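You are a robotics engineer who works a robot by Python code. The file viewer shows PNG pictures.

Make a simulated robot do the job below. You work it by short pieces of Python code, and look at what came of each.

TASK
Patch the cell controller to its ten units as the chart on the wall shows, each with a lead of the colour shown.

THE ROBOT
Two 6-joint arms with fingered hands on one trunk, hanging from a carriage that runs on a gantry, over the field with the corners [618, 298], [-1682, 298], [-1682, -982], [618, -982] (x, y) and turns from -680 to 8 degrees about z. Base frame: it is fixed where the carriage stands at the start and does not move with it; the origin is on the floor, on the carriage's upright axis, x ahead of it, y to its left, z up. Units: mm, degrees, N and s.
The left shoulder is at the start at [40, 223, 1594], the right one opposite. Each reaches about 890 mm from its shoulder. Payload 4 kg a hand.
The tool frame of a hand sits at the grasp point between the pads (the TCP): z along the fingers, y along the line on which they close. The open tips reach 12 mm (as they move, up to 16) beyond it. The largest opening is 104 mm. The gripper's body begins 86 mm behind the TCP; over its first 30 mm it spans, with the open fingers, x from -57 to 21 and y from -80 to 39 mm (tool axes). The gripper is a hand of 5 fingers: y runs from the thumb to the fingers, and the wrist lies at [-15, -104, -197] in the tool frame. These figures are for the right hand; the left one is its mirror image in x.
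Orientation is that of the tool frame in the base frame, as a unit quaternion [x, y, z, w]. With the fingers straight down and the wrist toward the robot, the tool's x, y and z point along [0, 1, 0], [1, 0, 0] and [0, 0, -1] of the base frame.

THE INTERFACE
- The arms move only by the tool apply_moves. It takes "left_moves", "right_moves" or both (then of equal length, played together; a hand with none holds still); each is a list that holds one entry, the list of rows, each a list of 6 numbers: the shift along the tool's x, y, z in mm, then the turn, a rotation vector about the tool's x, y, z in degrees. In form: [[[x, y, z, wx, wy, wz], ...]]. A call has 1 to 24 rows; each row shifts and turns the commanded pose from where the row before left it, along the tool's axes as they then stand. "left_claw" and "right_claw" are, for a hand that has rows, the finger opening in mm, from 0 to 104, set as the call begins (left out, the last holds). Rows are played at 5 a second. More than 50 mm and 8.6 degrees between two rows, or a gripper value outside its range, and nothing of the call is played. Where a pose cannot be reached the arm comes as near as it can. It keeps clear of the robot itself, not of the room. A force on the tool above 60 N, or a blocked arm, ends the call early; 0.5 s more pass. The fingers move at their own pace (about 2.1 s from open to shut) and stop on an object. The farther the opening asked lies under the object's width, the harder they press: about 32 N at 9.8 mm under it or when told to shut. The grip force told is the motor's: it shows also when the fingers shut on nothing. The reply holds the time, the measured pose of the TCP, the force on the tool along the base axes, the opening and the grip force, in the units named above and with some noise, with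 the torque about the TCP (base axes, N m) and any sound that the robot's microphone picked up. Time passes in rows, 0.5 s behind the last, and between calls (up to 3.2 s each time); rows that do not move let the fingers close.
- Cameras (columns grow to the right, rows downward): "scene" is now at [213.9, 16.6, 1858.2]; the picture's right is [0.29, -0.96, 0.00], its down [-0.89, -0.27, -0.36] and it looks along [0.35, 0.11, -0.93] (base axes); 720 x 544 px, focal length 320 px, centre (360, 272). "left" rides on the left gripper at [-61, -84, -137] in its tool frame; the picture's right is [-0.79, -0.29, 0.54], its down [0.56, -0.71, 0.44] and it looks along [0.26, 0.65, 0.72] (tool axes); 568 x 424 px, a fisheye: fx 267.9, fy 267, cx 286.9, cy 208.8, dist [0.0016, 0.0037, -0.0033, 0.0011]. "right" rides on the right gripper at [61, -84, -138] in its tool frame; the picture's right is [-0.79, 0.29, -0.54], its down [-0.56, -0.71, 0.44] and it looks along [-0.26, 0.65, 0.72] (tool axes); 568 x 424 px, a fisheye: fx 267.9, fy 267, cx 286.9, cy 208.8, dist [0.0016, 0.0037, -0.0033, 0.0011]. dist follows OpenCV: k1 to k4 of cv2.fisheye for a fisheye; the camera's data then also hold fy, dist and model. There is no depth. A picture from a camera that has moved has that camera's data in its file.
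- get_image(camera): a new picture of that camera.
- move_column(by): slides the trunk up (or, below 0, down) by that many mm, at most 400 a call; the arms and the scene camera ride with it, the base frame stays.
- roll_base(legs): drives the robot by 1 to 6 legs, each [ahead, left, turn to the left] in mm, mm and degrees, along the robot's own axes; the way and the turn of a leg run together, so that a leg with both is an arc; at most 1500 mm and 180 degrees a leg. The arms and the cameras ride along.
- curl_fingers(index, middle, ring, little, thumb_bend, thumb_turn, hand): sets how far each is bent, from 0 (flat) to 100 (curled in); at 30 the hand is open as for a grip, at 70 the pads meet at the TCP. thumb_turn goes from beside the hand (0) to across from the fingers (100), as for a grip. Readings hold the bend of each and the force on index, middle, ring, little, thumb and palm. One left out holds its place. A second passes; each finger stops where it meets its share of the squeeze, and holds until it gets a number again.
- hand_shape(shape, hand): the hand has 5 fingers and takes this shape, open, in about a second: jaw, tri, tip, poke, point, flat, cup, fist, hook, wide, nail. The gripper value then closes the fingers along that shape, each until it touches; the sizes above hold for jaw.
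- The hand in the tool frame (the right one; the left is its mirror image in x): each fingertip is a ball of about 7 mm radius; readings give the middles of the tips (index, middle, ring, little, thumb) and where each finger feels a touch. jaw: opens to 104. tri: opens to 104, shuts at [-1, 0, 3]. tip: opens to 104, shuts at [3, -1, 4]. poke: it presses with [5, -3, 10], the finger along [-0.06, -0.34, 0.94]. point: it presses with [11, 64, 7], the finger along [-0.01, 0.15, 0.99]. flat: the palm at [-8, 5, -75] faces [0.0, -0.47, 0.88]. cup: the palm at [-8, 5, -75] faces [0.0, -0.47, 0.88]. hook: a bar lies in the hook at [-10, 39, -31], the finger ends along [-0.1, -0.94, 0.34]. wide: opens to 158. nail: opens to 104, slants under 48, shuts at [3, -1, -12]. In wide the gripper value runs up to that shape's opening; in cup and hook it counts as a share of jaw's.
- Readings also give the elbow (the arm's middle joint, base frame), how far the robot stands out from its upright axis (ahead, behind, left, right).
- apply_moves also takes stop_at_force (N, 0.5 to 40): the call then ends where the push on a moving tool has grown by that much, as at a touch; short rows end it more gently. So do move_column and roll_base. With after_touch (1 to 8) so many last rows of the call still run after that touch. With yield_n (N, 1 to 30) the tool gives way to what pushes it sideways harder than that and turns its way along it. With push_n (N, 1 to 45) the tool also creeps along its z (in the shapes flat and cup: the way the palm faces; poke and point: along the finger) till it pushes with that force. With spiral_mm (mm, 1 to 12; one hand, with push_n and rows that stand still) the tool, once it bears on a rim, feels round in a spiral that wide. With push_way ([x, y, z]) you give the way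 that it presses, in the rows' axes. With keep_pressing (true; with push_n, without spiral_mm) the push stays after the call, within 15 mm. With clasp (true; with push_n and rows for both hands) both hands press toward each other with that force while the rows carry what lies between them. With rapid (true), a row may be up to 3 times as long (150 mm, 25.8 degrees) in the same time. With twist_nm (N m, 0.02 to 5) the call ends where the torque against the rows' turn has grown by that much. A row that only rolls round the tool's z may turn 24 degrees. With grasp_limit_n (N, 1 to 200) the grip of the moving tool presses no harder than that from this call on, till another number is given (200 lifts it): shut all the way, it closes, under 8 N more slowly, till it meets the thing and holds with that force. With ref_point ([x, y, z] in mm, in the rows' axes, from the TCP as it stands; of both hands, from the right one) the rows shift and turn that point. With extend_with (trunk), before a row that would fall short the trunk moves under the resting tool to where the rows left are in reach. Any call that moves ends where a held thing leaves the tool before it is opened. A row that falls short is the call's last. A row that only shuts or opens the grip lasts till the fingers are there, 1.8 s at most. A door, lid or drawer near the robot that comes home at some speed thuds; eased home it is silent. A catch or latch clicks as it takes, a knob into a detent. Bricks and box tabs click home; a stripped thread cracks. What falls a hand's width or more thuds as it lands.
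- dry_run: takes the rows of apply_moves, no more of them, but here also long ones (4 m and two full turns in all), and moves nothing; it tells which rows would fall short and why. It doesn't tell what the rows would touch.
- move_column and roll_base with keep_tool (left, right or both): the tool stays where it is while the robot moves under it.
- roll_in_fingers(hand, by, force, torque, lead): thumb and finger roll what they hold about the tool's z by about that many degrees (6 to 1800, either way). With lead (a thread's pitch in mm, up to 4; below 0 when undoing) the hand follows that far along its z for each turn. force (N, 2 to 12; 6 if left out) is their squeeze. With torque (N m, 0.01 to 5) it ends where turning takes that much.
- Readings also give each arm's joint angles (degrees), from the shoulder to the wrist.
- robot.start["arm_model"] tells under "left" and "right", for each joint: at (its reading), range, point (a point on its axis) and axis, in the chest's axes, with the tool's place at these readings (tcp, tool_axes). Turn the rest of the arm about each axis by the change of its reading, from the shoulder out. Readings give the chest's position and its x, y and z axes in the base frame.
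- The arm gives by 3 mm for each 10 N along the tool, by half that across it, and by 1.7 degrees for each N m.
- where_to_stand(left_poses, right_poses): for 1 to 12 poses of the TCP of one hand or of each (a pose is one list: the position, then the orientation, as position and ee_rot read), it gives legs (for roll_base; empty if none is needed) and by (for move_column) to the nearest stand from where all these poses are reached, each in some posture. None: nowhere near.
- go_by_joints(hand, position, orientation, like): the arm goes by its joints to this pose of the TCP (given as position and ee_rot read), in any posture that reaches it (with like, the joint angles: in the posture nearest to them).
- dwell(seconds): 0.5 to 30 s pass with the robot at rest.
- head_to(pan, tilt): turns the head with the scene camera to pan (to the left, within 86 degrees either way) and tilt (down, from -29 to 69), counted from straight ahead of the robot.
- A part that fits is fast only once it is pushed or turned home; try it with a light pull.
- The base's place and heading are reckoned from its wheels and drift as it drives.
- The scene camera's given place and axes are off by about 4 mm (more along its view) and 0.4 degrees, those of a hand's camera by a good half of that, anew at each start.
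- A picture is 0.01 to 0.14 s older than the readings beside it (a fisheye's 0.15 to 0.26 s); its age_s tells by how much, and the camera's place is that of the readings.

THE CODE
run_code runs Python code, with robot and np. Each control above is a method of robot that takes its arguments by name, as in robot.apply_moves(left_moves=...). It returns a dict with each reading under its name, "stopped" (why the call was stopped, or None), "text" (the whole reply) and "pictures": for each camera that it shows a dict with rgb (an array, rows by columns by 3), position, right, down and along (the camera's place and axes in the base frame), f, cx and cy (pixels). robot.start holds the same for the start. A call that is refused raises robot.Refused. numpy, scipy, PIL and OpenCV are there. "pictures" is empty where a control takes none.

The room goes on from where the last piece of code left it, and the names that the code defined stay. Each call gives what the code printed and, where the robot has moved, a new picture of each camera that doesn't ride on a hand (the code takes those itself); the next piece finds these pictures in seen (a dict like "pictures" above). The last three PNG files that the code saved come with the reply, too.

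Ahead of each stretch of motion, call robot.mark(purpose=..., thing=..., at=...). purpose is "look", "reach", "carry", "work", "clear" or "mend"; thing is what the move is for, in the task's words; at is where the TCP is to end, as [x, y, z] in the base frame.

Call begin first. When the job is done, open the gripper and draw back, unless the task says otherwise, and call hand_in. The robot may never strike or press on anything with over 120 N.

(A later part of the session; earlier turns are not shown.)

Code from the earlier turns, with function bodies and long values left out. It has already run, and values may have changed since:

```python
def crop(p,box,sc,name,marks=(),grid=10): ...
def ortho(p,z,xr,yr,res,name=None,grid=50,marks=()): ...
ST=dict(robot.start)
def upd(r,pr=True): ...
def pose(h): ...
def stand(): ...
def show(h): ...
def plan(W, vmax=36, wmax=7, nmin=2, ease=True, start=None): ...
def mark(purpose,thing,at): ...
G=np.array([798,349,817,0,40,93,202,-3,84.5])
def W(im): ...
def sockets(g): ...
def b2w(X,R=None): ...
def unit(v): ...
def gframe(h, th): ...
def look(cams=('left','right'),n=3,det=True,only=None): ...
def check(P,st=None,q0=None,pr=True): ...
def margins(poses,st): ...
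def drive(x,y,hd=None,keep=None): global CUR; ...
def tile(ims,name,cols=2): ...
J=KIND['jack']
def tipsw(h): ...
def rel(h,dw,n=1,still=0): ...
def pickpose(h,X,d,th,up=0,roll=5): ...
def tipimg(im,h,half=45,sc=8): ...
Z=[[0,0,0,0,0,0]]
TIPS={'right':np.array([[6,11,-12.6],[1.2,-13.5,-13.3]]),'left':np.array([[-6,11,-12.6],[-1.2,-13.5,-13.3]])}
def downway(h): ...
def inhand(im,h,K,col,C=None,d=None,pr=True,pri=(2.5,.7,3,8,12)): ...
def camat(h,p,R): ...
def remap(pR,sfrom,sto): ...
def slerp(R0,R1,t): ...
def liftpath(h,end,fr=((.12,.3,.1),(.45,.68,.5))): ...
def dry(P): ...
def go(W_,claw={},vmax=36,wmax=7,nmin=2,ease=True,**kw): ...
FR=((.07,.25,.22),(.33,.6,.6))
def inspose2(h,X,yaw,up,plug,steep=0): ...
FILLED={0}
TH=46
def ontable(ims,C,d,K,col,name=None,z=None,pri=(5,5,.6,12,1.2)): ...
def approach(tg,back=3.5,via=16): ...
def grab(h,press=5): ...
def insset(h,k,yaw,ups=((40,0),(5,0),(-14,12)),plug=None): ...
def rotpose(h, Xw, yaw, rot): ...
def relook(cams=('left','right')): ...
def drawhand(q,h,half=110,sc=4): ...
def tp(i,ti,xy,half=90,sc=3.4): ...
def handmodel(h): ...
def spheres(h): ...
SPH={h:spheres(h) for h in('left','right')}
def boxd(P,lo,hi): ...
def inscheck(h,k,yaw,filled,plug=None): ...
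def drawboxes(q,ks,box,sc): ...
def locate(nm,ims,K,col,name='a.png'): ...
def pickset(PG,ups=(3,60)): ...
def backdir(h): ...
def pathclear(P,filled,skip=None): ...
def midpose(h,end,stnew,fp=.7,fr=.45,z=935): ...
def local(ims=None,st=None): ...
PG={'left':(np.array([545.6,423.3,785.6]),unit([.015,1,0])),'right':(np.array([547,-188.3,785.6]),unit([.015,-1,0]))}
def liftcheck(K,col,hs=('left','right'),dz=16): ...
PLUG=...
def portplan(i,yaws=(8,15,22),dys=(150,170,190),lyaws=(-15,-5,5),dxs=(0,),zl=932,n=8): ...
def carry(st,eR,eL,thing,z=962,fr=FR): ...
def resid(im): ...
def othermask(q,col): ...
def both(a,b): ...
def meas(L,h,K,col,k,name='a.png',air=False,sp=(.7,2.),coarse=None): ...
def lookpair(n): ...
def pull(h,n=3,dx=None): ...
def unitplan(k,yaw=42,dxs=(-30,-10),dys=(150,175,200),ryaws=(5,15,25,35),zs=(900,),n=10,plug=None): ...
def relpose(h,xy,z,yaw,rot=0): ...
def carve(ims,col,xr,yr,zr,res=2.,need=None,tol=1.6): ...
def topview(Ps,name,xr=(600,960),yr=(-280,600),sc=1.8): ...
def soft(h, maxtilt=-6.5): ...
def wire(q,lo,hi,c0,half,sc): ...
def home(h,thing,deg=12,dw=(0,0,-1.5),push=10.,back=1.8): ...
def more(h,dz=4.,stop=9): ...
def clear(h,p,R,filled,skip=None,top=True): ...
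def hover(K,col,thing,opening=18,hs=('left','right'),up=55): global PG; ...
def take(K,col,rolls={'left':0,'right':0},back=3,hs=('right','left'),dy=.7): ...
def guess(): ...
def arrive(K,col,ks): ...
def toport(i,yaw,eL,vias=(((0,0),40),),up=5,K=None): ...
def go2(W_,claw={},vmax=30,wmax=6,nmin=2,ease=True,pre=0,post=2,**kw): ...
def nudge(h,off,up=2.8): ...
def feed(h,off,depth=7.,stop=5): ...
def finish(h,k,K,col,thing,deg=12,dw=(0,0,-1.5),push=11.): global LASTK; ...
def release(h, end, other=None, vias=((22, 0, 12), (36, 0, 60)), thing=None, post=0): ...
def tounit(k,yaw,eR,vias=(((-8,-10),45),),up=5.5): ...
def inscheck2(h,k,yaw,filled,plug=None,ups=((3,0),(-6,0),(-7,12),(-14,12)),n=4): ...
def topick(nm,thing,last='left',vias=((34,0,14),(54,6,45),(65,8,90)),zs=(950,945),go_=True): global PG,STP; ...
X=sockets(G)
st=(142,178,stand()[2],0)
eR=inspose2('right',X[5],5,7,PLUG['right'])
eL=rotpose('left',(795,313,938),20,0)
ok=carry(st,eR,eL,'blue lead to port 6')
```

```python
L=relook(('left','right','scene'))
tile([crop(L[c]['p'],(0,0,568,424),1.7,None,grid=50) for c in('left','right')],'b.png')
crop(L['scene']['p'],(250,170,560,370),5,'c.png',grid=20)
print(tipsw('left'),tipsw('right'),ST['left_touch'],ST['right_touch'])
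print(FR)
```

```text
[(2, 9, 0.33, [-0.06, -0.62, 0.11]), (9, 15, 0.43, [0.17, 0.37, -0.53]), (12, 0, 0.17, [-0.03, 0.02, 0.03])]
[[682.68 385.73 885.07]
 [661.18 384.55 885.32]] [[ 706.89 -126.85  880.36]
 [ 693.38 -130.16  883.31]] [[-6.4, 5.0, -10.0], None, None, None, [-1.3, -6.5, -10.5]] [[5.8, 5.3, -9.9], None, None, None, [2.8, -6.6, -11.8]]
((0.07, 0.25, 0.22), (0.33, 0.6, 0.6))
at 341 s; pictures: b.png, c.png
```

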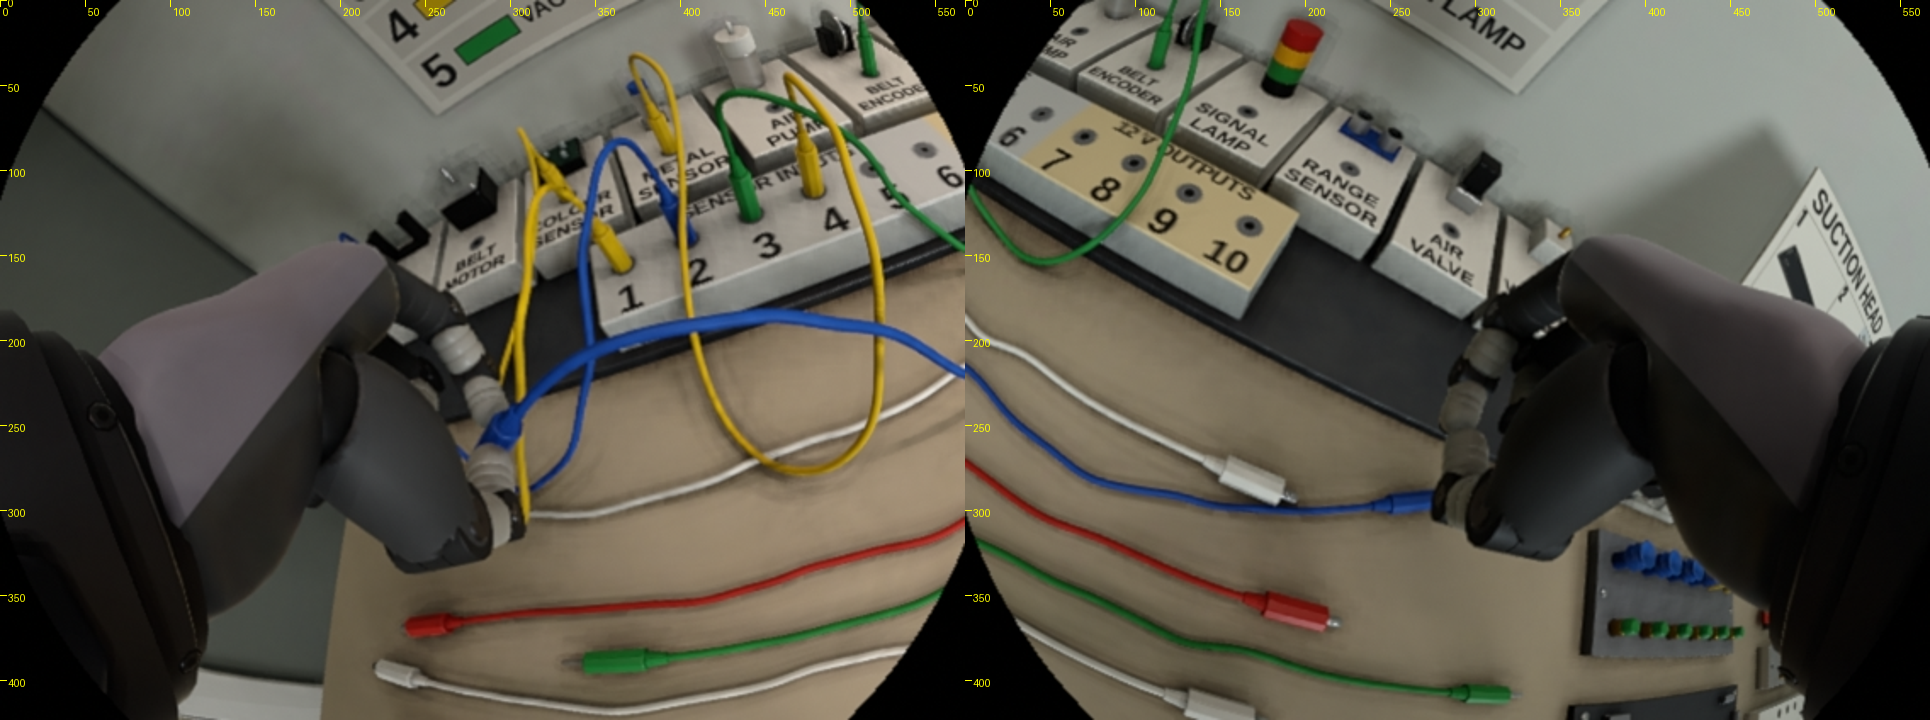

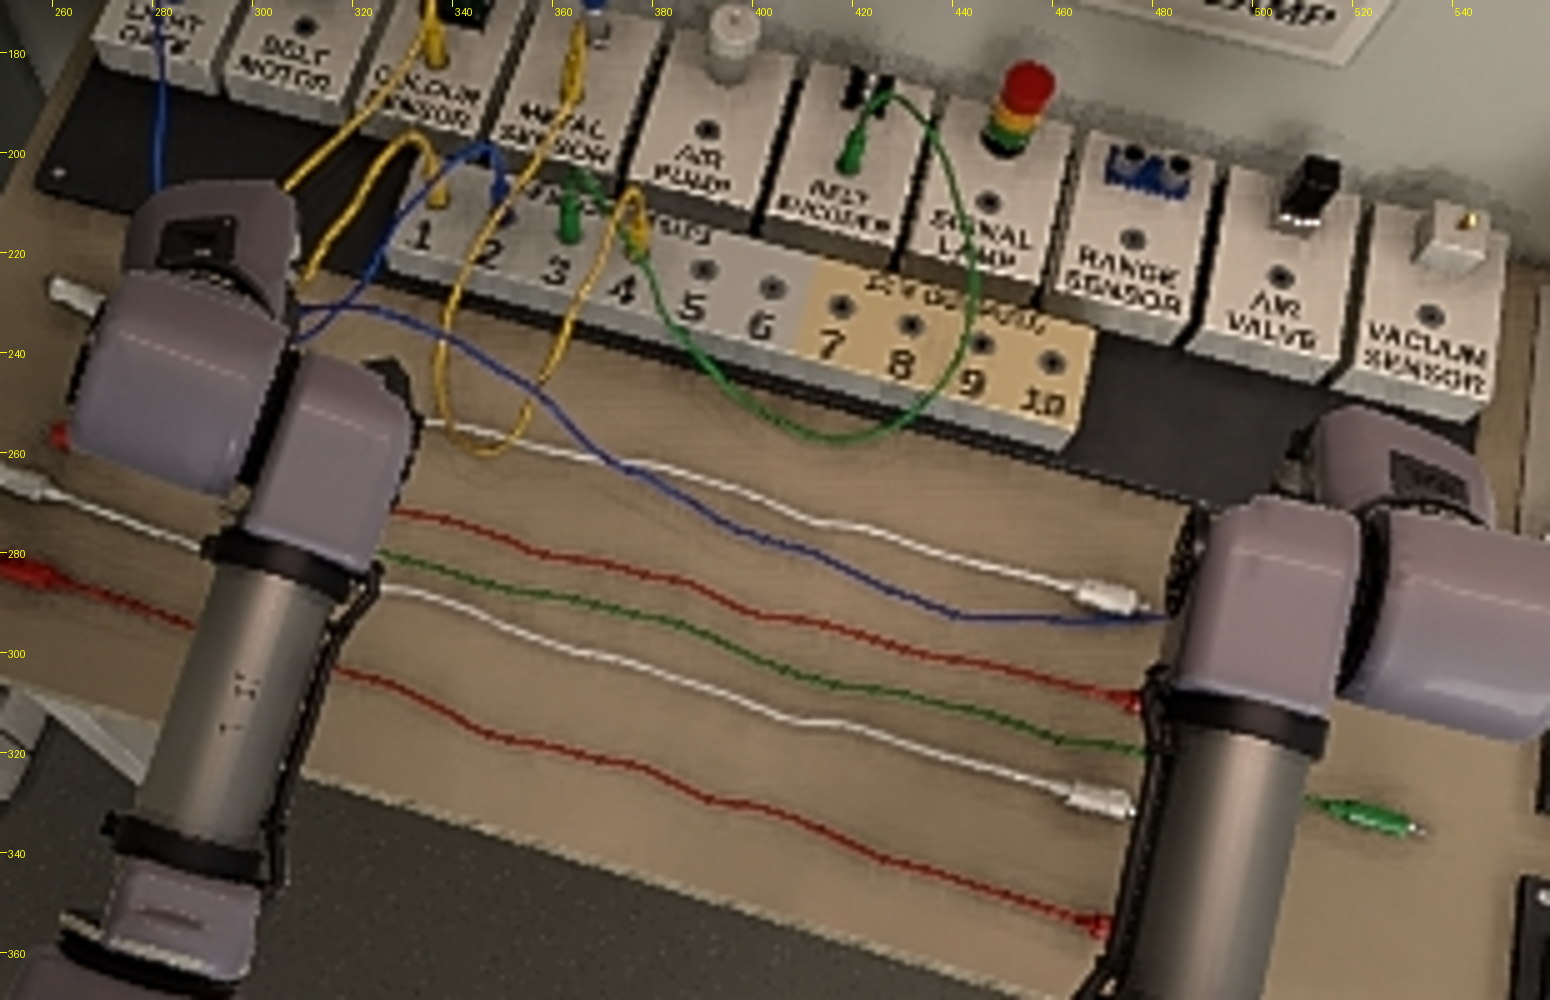

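```python
o=ortho(W(L['right']),785.7,(600,780),(-260,-20),.3,'a.png',grid=20)
C,d=inhand(L['left'],'left',J,'b')
```

```text
 inhand C [-1.5  -0.9  -6.53] d [0.74 0.14 0.66] along 5.2 below tips 2.8 e off -0.3 tilt n -4.7 e 0.7
at 341 s; pictures: a.png
```

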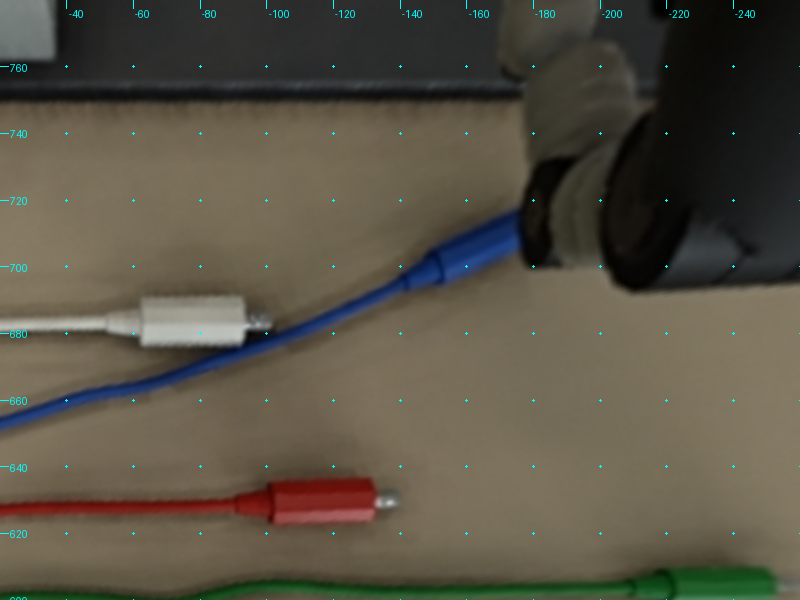

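```python
C=np.array([707,-165,785.7]);d=unit([.42,-.91,0])
PG['right']=(C,d)
pp=pickpose('right',(C[0],C[1],789.3),unit(d*[.85,1,0]),TH,0,0)
print(margins([('right',*pp)],stand()),clear('right',*pp,FILLED)[:4])
mark('mend','blue lead for port 6',pp[0])
hv=pickpose('right',(C[0],C[1],789.3),unit(d*[.85,1,0]),TH,40,0)
P=plan({'right':[hv]},26,6.5);check(P);pathclear(P,FILLED)
```

```text
[8.19] [('ctrl', (69.0, 'i1')), ('units', (87.5, 'i1')), ('trays', (98.7, 't2')), ('card', (134.2, 't3'))]
 chk right rows 10 err 0.0 margin 2.9 dq 9 minq6 27 [  9.81  -5.24  62.57 -69.31 -27.31  22.41]
 clear right ('ctrl', (83.5, 'i1'), 10)
at 341 s; pictures: none, as the robot has not moved
```

```python
def plateclear(h,p,R):
    P,Rr,N=SPH[h];p,R=b2w(p,R);Pw=P@R.T+p;d=boxd(Pw,np.array([749,-265,770.]),np.array([960,590,791.]))-Rr;j=d.argmin();return round(float(d[j]),1),N[j]
print(plateclear('right',*pp))
r=go2({'right':[hv]},claw={'right':18},vmax=26,wmax=6.5)
L=relook(('left','right','scene'))
C,d,im_=ontable([L['right']],*PG['right'],J,'b');PG['right']=(C,d)
tile(im_+[tipimg(L['left'],'left',45,7)],'a.png');tile([crop(L[c]['p'],(0,0,568,424),1.7,None,grid=50) for c in('left','right')],'b.png')
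```

```text
(4.5, 'i2')
 chk right rows 10 err 0.0 margin 2.9 dq 9 minq6 27 [  9.81  -5.24  62.57 -69.31 -27.31  22.41]
t 343.5 stopped None right joints allow a turn about the tool's z of: [0.0, 0.0]
[(2, 9, 0.29, [-0.02, -0.04, -0.04]), (0, 0, 0.0, [0.0, 0.0, 0.0]), (12, 0, 0.23, [-0.04, 0.01, 0.05])]
plug [ 708.15 -165.49  786.01] [ 0.44 -0.9  -0.02] rms 0.59 [40]
at 343 s; pictures: scene, a.png, b.png
```

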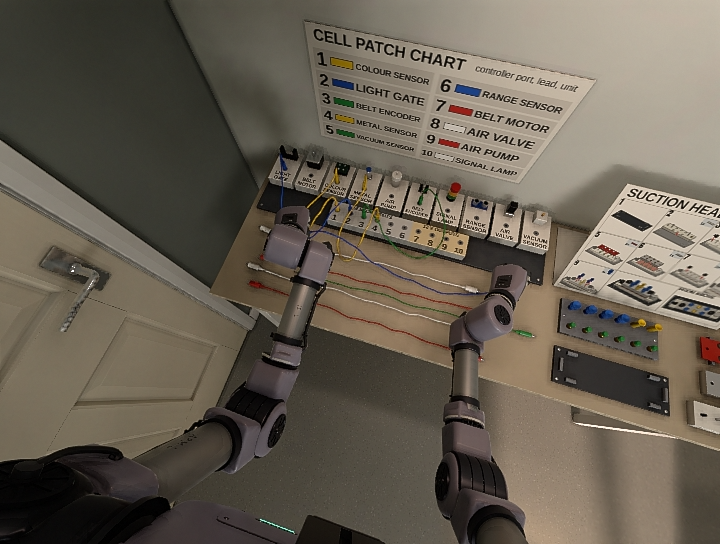

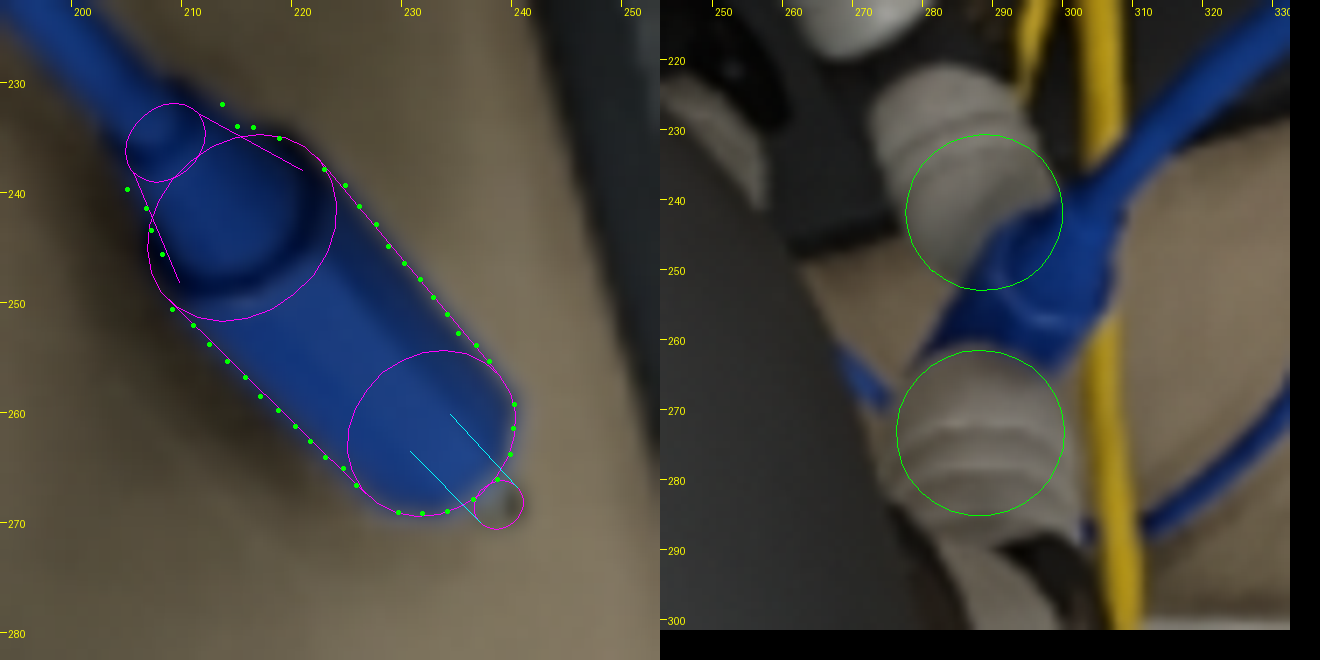

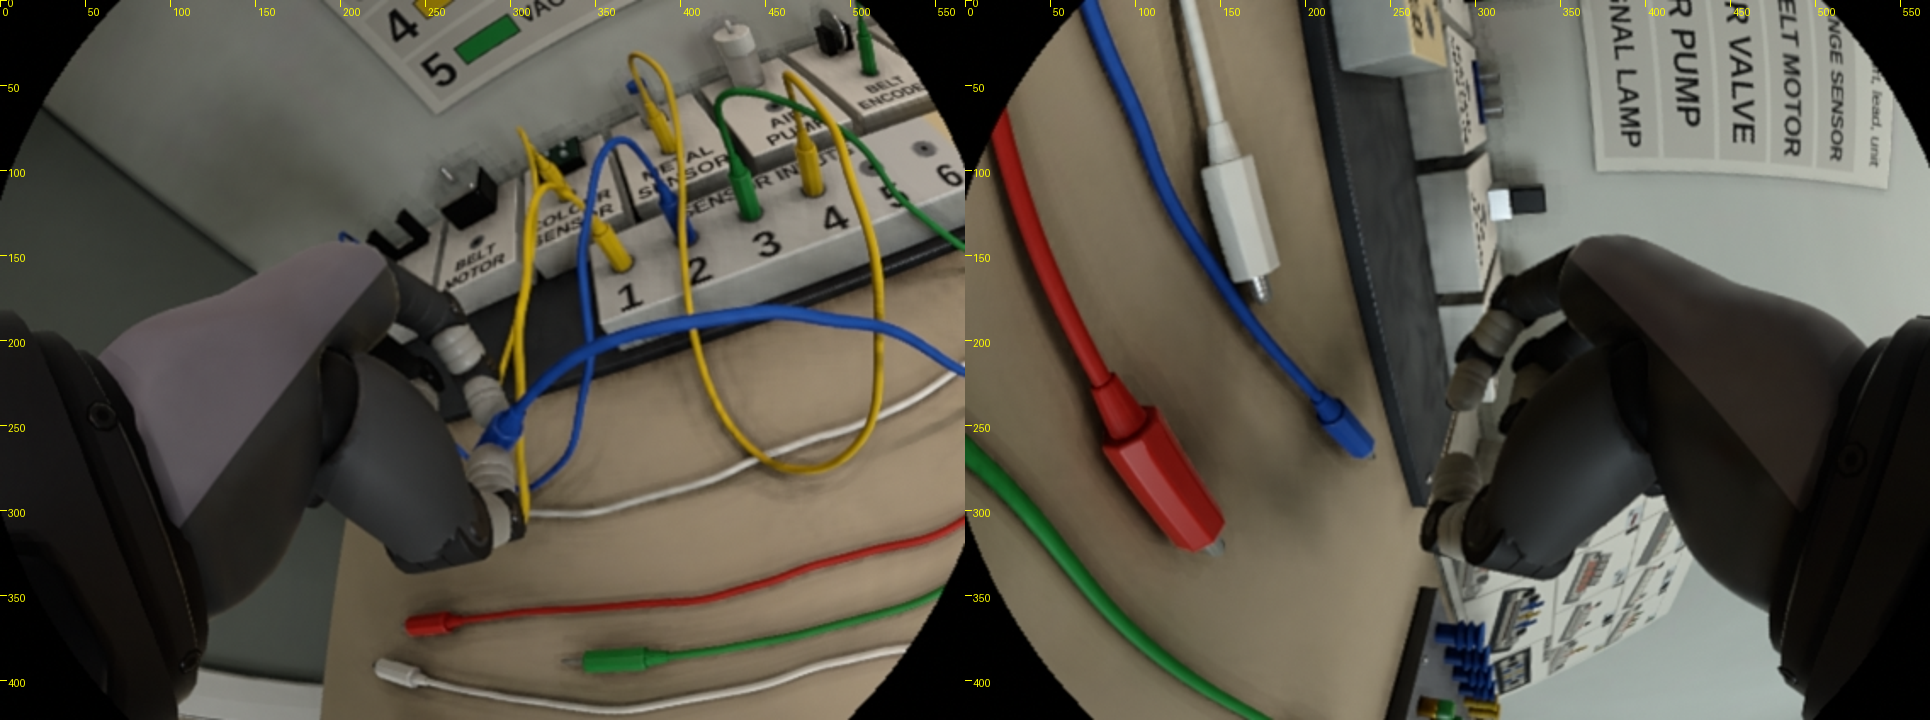

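```python
for roll in (0,-2,-4):
    pp=pickpose('right',(C[0]-1.5,C[1]+2,789.3),unit(d*[.85,1,0]),TH,0,roll)
    P_,Rr,N=SPH['right'];pw,Rw=b2w(*pp);Pw=P_@Rw.T+pw;z=Pw[:,2]-Rr-780
    print(roll,'cam',camat('right',*pp)['position'],plateclear('right',*pp),sorted({N[i]:round(min(z[j] for j in range(len(N)) if N[j]==N[i]),1) for i in range(len(N))}.items(),key=lambda t:t[1])[:7],margins([('right',*pp)],stand()))
print(TH)
```

```text
0 cam [583.58 -62.85 822.85] (5.2, 'i2') [('t2', np.float64(-2.6)), ('t3', np.float64(-0.6)), ('i3', np.float64(0.7)), ('i2', np.float64(2.9)), ('i1', np.float64(15.1)), ('t1', np.float64(18.8)), ('cam', np.float64(18.8))] [8.36]
-2 cam [582.54 -63.29 820.27] (6.2, 'i2') [('t2', np.float64(-3.7)), ('t3', np.float64(-1.7)), ('i3', np.float64(1.1)), ('i2', np.float64(3.9)), ('cam', np.float64(16.2)), ('i1', np.float64(16.7)), ('t1', np.float64(17.3))] [9.13]
-4 cam [581.59 -63.69 817.66] (7.2, 'i2') [('t2', np.float64(-4.7)), ('t3', np.float64(-2.7)), ('i3', np.float64(1.5)), ('i2', np.float64(4.9)), ('cam', np.float64(13.6)), ('t1', np.float64(15.7)), ('i1', np.float64(18.3))] [9.83]
46
at 343 s; pictures: none, as the robot has not moved
```

```python
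h='right';C,d=PG[h]
tg={h:(C-.7*d+[-1.2,-.5,0],unit(d*[.88,1,0]),0)}
r=go(approach(tg,back=2.5),stop_at_force=4,vmax=20,claw={h:15});show(h);print(tipsw(h))
if not r['stopped'] and grab(h):
    print(ST['right_touch'],np.array(ST['right_fingertips'])[[0,4]])
    L=liftcheck(J,'b',hs=('right',));print(ST['right_touch'],np.array(ST['right_fingertips'])[[0,4]])
else:
    L=look(det=False);tile([tipimg(L[h],h,50,7)],'a.png')
```

```text
chk right rows 4 err 0.0 margin 6.3 dq 6 minq6 22 [ 10.95  -2.73  53.26 -83.23 -22.23  39.25]
t 345.4 stopped None right joints allow a turn about the tool's z of: [0.0, 0.0]
right p [707.9, -173.2, 788.2] F [1.0, -1.0, -0.9] w 16.6 gf 0.1 ff [0.1, 0.1, 0.1, 0.0, 0.1, 0.1] q [ 10.6  -2.9  54.2 -81.4 -22.4  37. ]
[[ 717.84 -156.41  793.26]
 [ 690.25 -169.43  794.21]]
right pressed tips z [788.39 788.89] F [-0.1, 1.2, 5.9] ff [5.3, 0.0, 0.0, 0.1, 0.7, 0.0] contact at [ 711.79 -164.33] None
right shut tips z [787.64 788.74] w 9.8 ff [7.3, 0.0, 0.1, 0.0, 2.8, 0.1] None
[[8.5, 5.0, -9.1], None, None, None, [3.0, -6.2, -12.7]] [[  6.7   9.2 -12.9]
 [  0.9 -12.6 -13.6]]
t 349.6 stopped None right joints allow a turn about the tool's z of: [0.0, 0.0]
right p [710.0, -170.4, 795.5] F [-0.1, 1.3, 0.4] w 7.3 gf 5.9 ff [4.3, 0.0, 0.0, 0.1, 4.1, 0.0] q [ 10.1  -3.6  56.3 -78.1 -23.   32.9]
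 inhand C [ 2.96 -1.09 -9.57] d [-0.77  0.02  0.64] along 2.3 below tips 2.7 e off 0.3 tilt n -5.9 e -6.5
[[4.7, 5.2, -10.1], None, None, None, [2.0, -5.8, -11.3]] [[  6.3  10.4 -12.3]
 [ -0.3 -12.5 -13.9]]
at 350 s; pictures: scene, a.png
```

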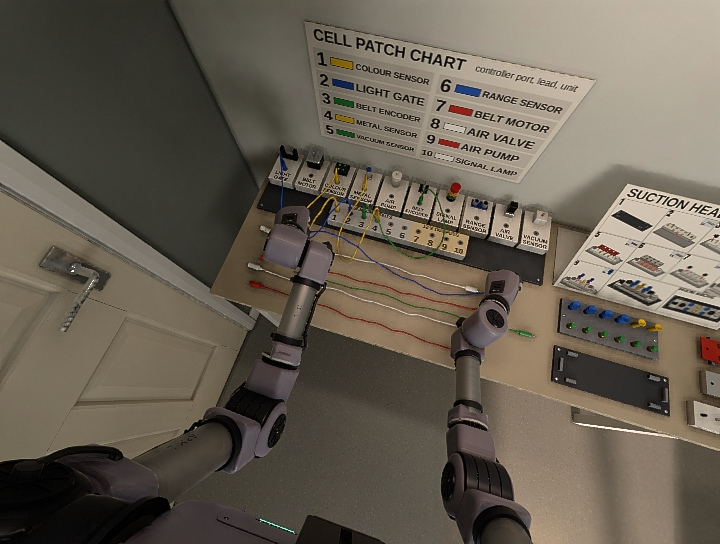

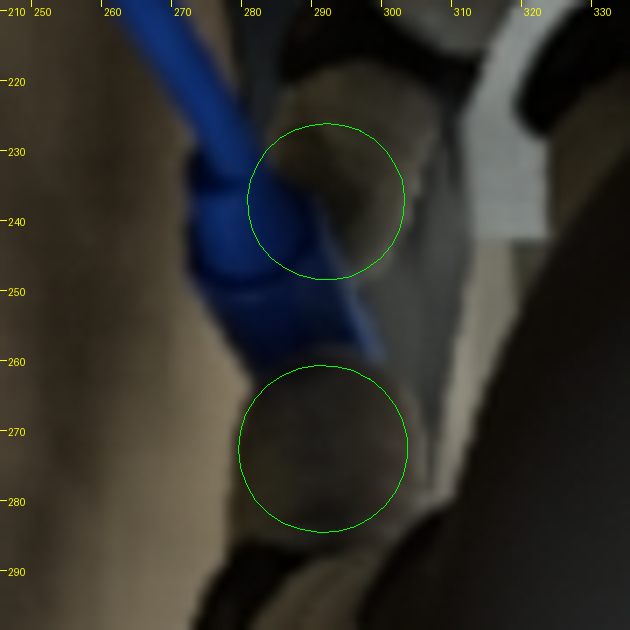

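```python
KK=J;guess();X=sockets(G)
st=(142,178,stand()[2],0)
eR=inspose2('right',X[5],5,7,PLUG['right']);eL=rotpose('left',(795,313,938),20,0)
E={'right':eR,'left':eL};Wp={}
for h in E:
    p,R=remap(E[h],st,stand());p=p.copy();p[2]+=962-(p+R@TIPS[h].mean(0))[2];E[h]=(p,R)
Wp['right']=liftpath('right',E['right'],((.09,.25,.2),(.38,.6,.58)))
Wp['right'][0][0][0]-=14;Wp['right'][1][0][0]-=16
Wp['left']=liftpath('left',E['left'],((.08,.25,.15),(.36,.6,.5)))
P=plan(Wp,21,4.6);print(check(P),dry(P));pathclear(P,FILLED)
for i in range(0,len(P['right'][0]),2):
    c=[P[h][0][i]+P[h][1][i]@TIPS[h].mean(0) for h in('left','right')];print(i,c[0],c[1],round(np.linalg.norm(c[0]-c[1])))
```

```text
chk right rows 23 err 0.0 margin 3.3 dq 13 minq6 24 [ 30.25 -11.65  72.52  25.07 -63.44  22.2 ]
 chk left rows 23 err 0.0 margin 3.2 dq 2 minq6 58 [ 22.08  -9.65  83.88   5.02 -57.96  45.41]
True True
 clear right ('ctrl', (70.9, 'i1'), 1)
 clear left ('ctrl', (85.4, 'i2'), 1)
0 [669.71 383.79 883.94] [ 704.41 -159.86  801.82] 551
2 [671.79 381.53 890.55] [ 700.89 -154.4   815.67] 542
4 [675.87 376.97 900.02] [ 697.73 -144.15  835.5 ] 526
6 [680.91 371.24 908.2 ] [ 698.23 -131.8   852.65] 506
8 [687.04 364.17 915.35] [ 701.64 -117.25  867.62] 484
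10 [694.33 355.65 921.96] [ 707.01 -100.23  881.36] 458
12 [702.84 345.62 928.47] [713.52 -80.48 894.74] 428
14 [712.81 333.77 935.25] [720.81 -57.4  908.51] 392
16 [725.29 318.75 942.05] [731.   -28.86 922.2 ] 348
18 [740.15 300.73 948.78] [744.     4.9  935.67] 296
20 [757.01 280.15 955.43] [759.21  43.17 948.93] 237
22 [772.66 260.98 961.02] [773.44  78.76 960.05] 182
at 350 s; pictures: scene
```

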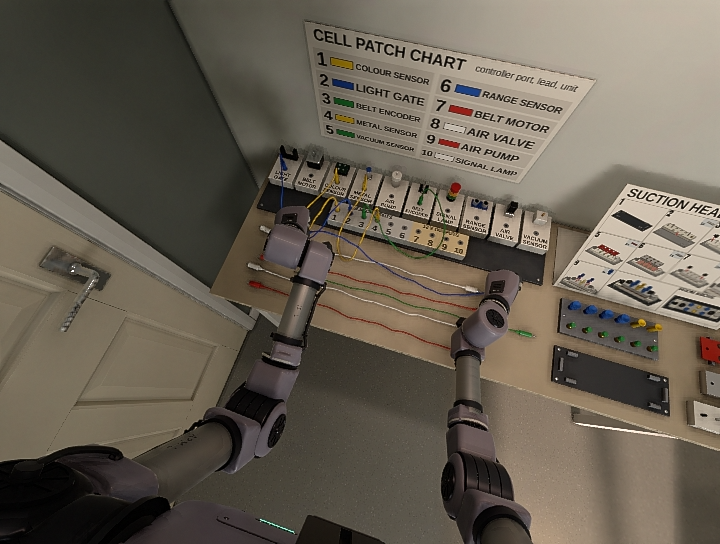

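```python
mark('carry','blue lead to port 6',eR[0])
r=go2(Wp,vmax=21,wmax=4.6,post=1)
for h in E: show(h);print(ST[h+'_touch'])
if not r['stopped']:
    r=drive(st[0],st[1],st[3])
    if not r['stopped']: L=arrive(J,'b',(17,5))
```

```text
chk right rows 23 err 0.0 margin 3.3 dq 13 minq6 24 [ 30.25 -11.65  72.52  25.07 -63.44  22.2 ]
 chk left rows 23 err 0.0 margin 3.2 dq 2 minq6 58 [ 22.08  -9.65  83.88   5.02 -57.96  45.41]
t 354.6 stopped None left joints allow a turn about the tool's z of: [110.0, -110.0] | right joints allow a turn about the tool's z of: [90.0, -60.0]
right p [775.6, 92.4, 951.4] F [0.2, 0.2, -0.4] w 6.9 gf 6.3 ff [4.2, 0.0, 0.1, 0.0, 4.2, 0.1] q [ 30.  -12.   72.8  24.6 -63.3  22.2]
[[4.8, 3.5, -9.1], None, None, None, [2.3, -6.3, -12.0]]
left p [781.3, 253.6, 950.9] F [0.4, 0.0, 0.7] w 5.4 gf 5.8 ff [4.9, 0.1, 0.0, 0.0, 4.9, 0.1] q [ 22.5  -9.3  83.3   5.2 -57.8  45.5]
[[-4.6, 4.7, -8.7], None, None, None, [-2.3, -6.3, -10.3]]
t 356.1 stopped None 
stand [ 141.    174.7  1353.9     0.14]
[(6, 12, 0.52, [-0.27, 0.23, -0.14]), (2, 9, 0.3, [0.22, -0.05, 0.37]), (6, 0, 0.24, [0.1, 0.02, 0.05])]
left p [797.7, 309.9, 949.9] F [-0.9, 0.2, 0.0] w 5.5 gf 5.3 ff [4.9, 0.1, 0.0, 0.0, 4.9, 0.0] q [ 22.5  -9.3  83.3   5.2 -57.8  45.5]
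left tip-socket [-88.68 362.29 106.89] sd [0.41 0.39 0.46] lean [1.19 7.61] | along 5.7 below 3.3 tilt n -6.6 e 3.7 rms 0.57 [19, 35]
left tip-socket [-88.67 362.31 106.82] sd [0.41 0.39 0.46] lean [1.15 7.63] | along 5.7 below 3.3 tilt n -6.7 e 3.7 rms 0.61 [19, 35]
right p [792.5, 150.9, 950.7] F [-0.5, -0.5, -0.3] w 6.9 gf 5.5 ff [4.1, 0.1, 0.1, 0.0, 4.1, 0.0] q [ 30.  -12.   72.9  24.6 -63.3  22.2]
right tip-socket [  0.37   1.58 112.88] sd [0.23 0.31 0.27] lean [4.72 0.7 ] | along -1.0 below 1.8 tilt n -3.6 e 4.6 rms 0.85 [27, 34]
right tip-socket [  0.39   1.54 112.86] sd [0.23 0.31 0.27] lean [4.77 0.67] | along -1.0 below 1.8 tilt n -3.7 e 4.6 rms 0.85 [27, 34]
at 357 s; pictures: scene, a.png, b.png
```

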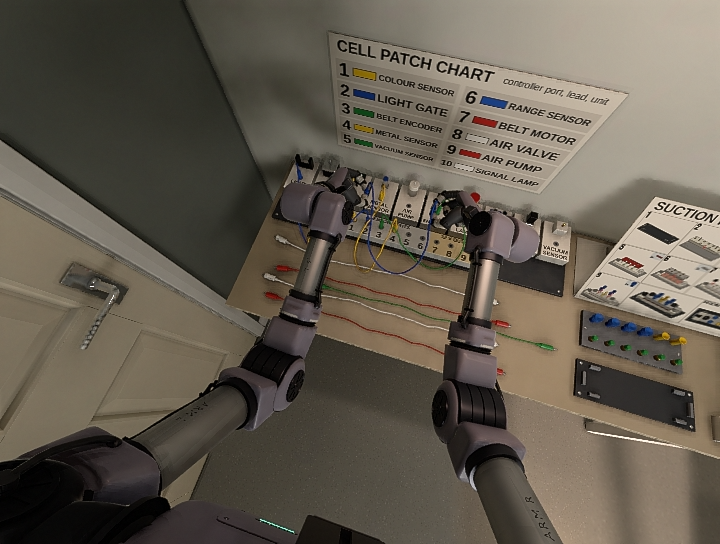

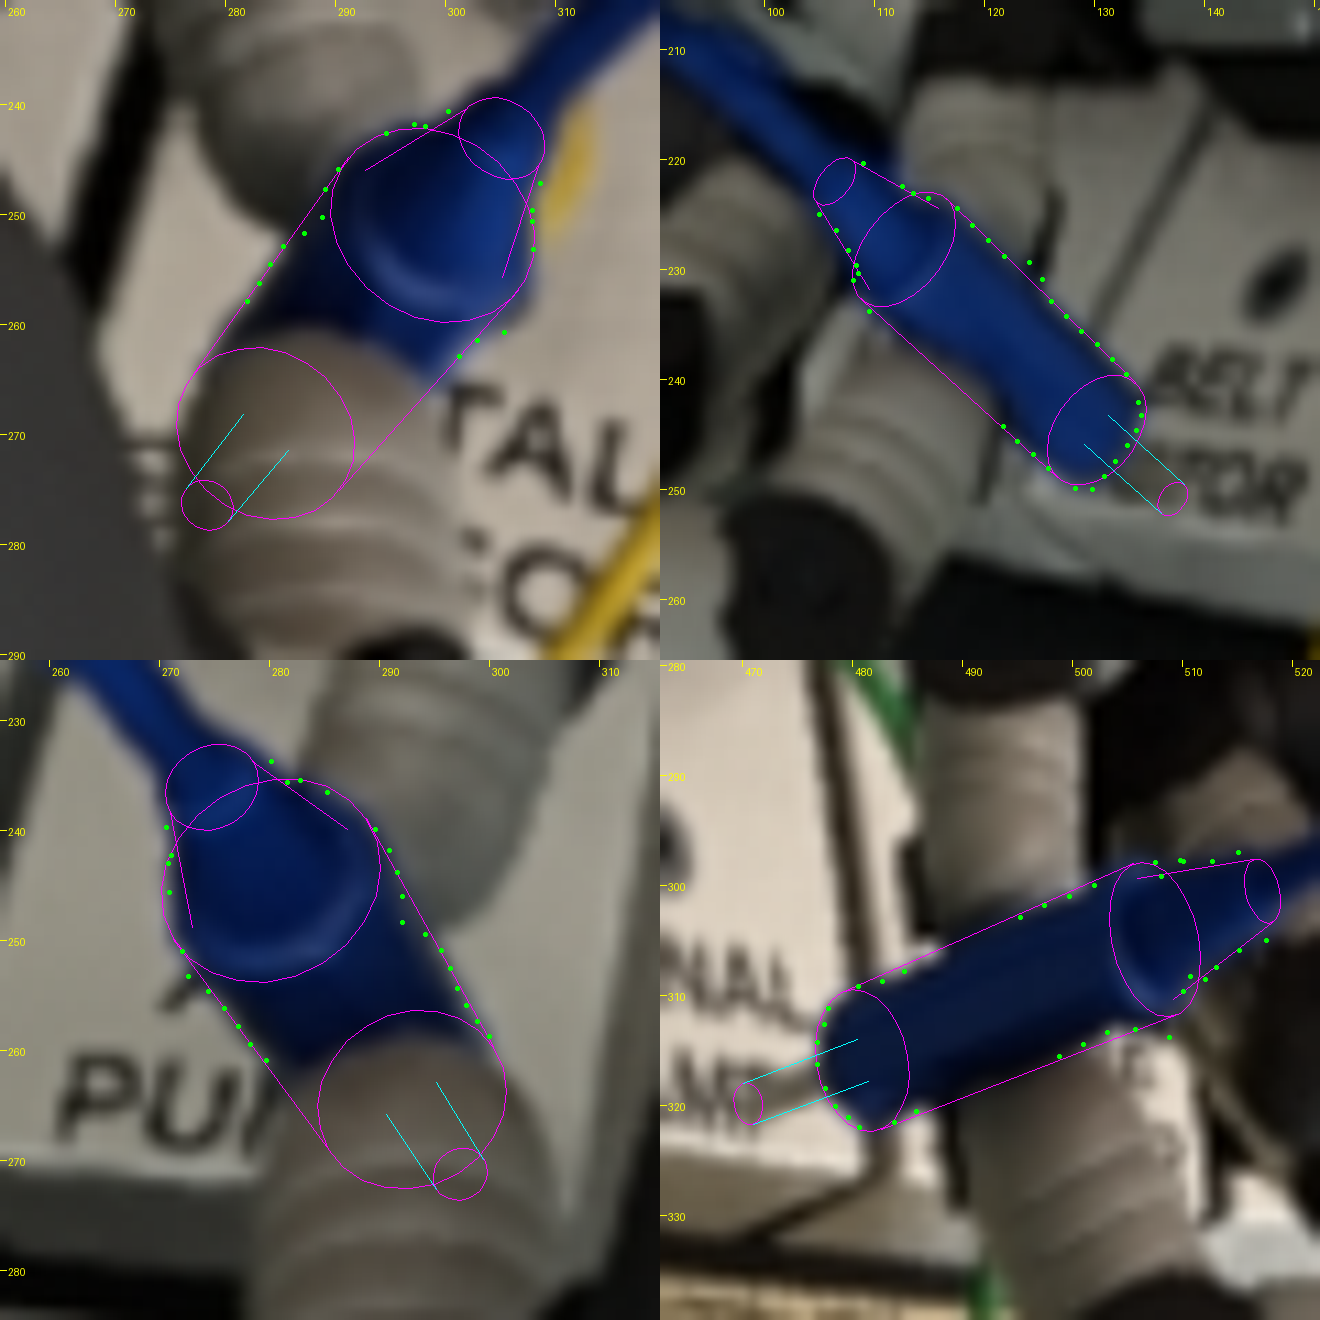

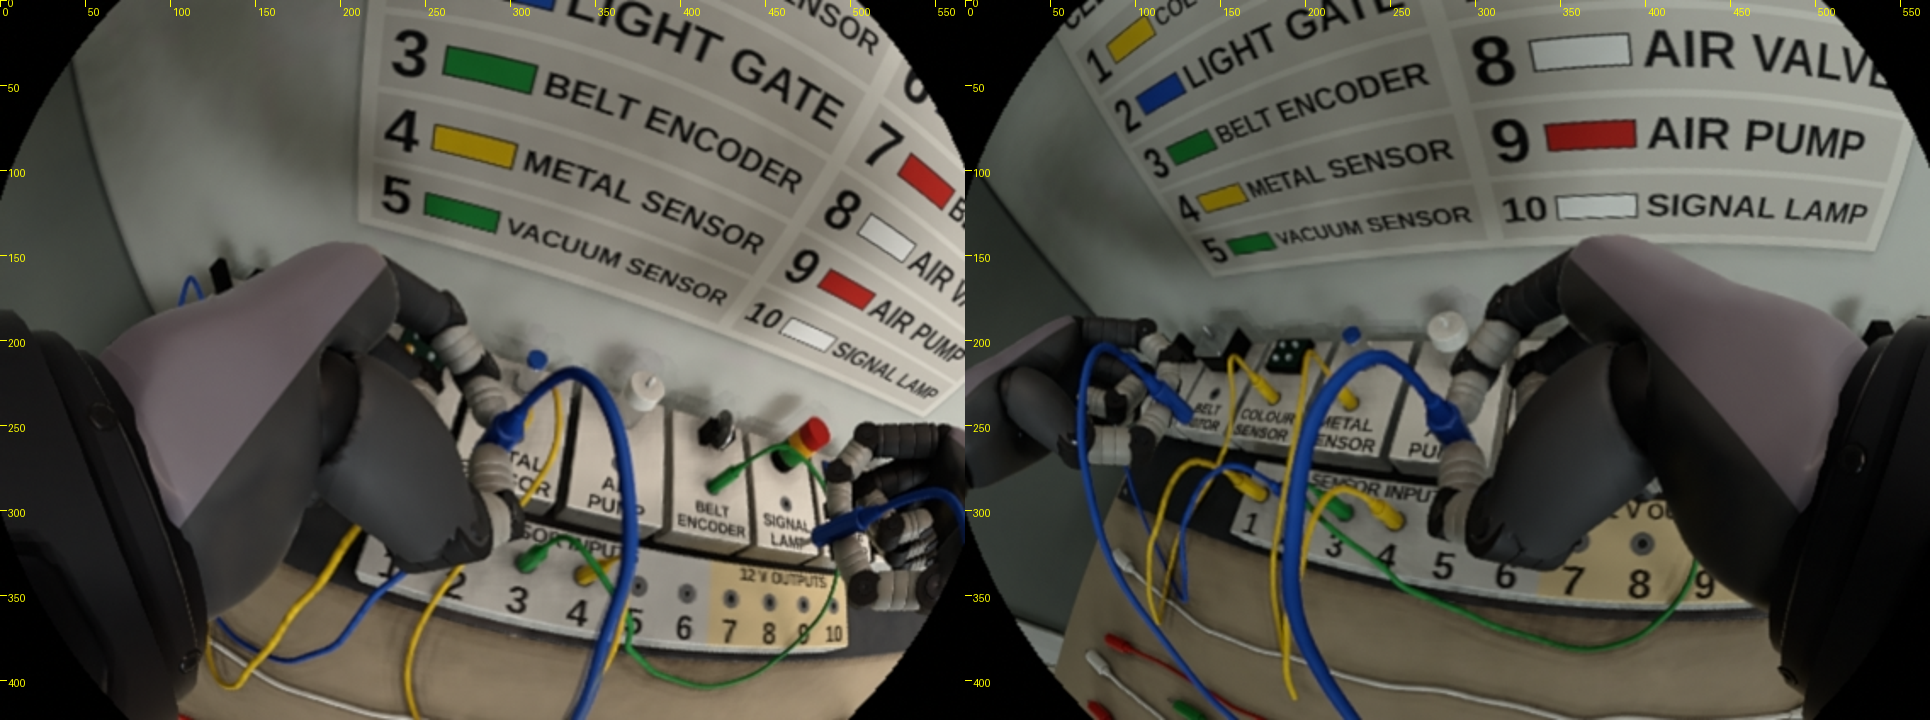

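```python
pl=soft('right');print(pl)
for yaw in(0,6):
  for ups in(((3,0),),((-6,0),),((-7,12),),((-14,12),),((-14,16),),((-14,20),)):
    print(yaw,ups,inscheck2('right',5,yaw,FILLED,pl,ups,3))
for yaw in (0,6): print(margins(insset('right',5,yaw,((60,0),(5,0),(-14,16)),pl),stand()))
```

```text
(array([-15.44,   3.36,   7.87]), array([-0.71,  0.2 ,  0.67]))
0 ((3, 0),) [('ctrl', (6.8, 'l1')), ('units', (26.7, 'i2')), ('plug15', (29.0, 'i1'))]
0 ((-6, 0),) [('ctrl', (-2.2, 'l1')), ('units', (19.0, 'i2')), ('plug15', (27.7, 'i1'))]
0 ((-7, 12),) [('ctrl', (9.6, 'l1')), ('units', (18.5, 'i2')), ('plug15', (28.1, 'i1'))]
0 ((-14, 12),) [('ctrl', (2.6, 'l1')), ('units', (13.2, 'i2')), ('plug15', (27.9, 'i1'))]
0 ((-14, 16),) [('ctrl', (6.0, 't3')), ('units', (13.4, 'i2')), ('plug15', (28.1, 'i1'))]
0 ((-14, 20),) [('ctrl', (6.0, 't3')), ('units', (13.5, 'i2')), ('plug15', (28.2, 'i1'))]
6 ((3, 0),) [('ctrl', (6.8, 'l1')), ('units', (22.3, 'l1')), ('plug15', (27.9, 'i1'))]
6 ((-6, 0),) [('ctrl', (-2.2, 'l1')), ('units', (16.3, 'l1')), ('plug15', (26.6, 'i1'))]
6 ((-7, 12),) [('ctrl', (9.6, 'l1')), ('units', (18.4, 'i2')), ('plug15', (27.6, 'i1'))]
6 ((-14, 12),) [('ctrl', (2.6, 'l1')), ('units', (12.9, 'i2')), ('plug15', (27.4, 'i1'))]
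6 ((-14, 16),) [('ctrl', (6.0, 't3')), ('units', (13.2, 'i2')), ('plug15', (27.7, 'i1'))]
6 ((-14, 20),) [('ctrl', (6.0, 't3')), ('units', (13.3, 'i2')), ('plug15', (28.1, 'i1'))]
[3.17 5.5  1.15]
[5.92 7.17 3.36]
at 357 s; pictures: none, as the robot has not moved
```

```python
def tilted(h,deg):
    t,d=soft(h);c,a,e=gframe(h,46);n=np.cross(a,e);n=n if n[2]>0 else -n
    return t,unit(d+n*np.radians(deg))
def toport(i,yaw,eL,vias=(((0,0),40),),up=5,extra=0):
    X=sockets(G);pl=tilted('right',extra);eR=inspose2('right',X[i],yaw,up,pl)
    WR=[inspose2('right',X[i]+[v[0],v[1],0],yaw,u,pl) for v,u in vias]+[eR];p,R=pose('left');n=len(WR)
    WL=[(p+(eL[0]-p)*s,slerp(R,eL[1],s)) for s in np.linspace(0,1,n+1)[1:]**.7]
    Wp={'right':WR,'left':WL};pathclear(plan(Wp,20,5),FILLED,i)
    r=go2(Wp,vmax=20,wmax=5);show('right');return r
print(inscheck2('right',5,6,FILLED,tilted('right',3),((-6,0),),2),margins(insset('right',5,7,((60,0),(5,0),(-14,12)),tilted('right',3)),stand()))
mark('carry','blue plug to port 6',inspose2('right',X[5],7,-6,tilted('right',3))[0])
r=toport(5,7,rotpose('left',(795,310,934),20,0),vias=(((6,3),45),),up=4.5,extra=3)
L=relook();off,dw=meas(L,'right',J,'b',5)
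tile([crop(L[c]['p'],(0,0,568,424),1.7,None,grid=50) for c in('left','right')],'b.png')
```

```text
[('ctrl', (1.0, 'l1')), ('units', (18.7, 'l1'))] [5.2  7.24 4.09]
 clear right ('ctrl', (11.5, 'l1'), 8)
 clear left ('plug0', (61.2, 'l1'), 8)
 chk right rows 8 err 0.0 margin 3.2 dq 5 minq6 49 [ 37.69  -9.86  43.51  29.99 -49.01  11.62]
 chk left rows 8 err 0.0 margin 3.4 dq 1 minq6 53 [ 21.78  -9.39  79.39   5.75 -53.22  44.61]
t 358.6 stopped None left joints allow a turn about the tool's z of: [100.0, -100.0] | right joints allow a turn about the tool's z of: [50.0, -20.0]
right p [795.4, 146.2, 842.4] F [0.0, 0.4, 0.6] w 6.8 gf 5.5 ff [4.5, 0.0, 0.0, 0.0, 4.8, 0.1] q [ 38.1  -9.6  42.8  30.3 -48.8  11.5]
[(2, 4, 1.39, [-0.55, 0.11, 0.46]), (2, 7, 0.77, [1.0, -0.14, 0.02])]
right tip-socket [ 1.74 -2.8   4.  ] sd [0.29 0.39 0.32] lean [-0.14 -4.11] | along -0.6 below 1.8 tilt n -4.6 e 4.0 rms 0.83 [26, 31]
   by the in-air lie [ 1.33 -2.23  4.14] | rear moved px [-0.26 -0.02] tips moved [0. 0. 0. 0. 0. 0.]
at 359 s; pictures: scene, a.png, b.png
```

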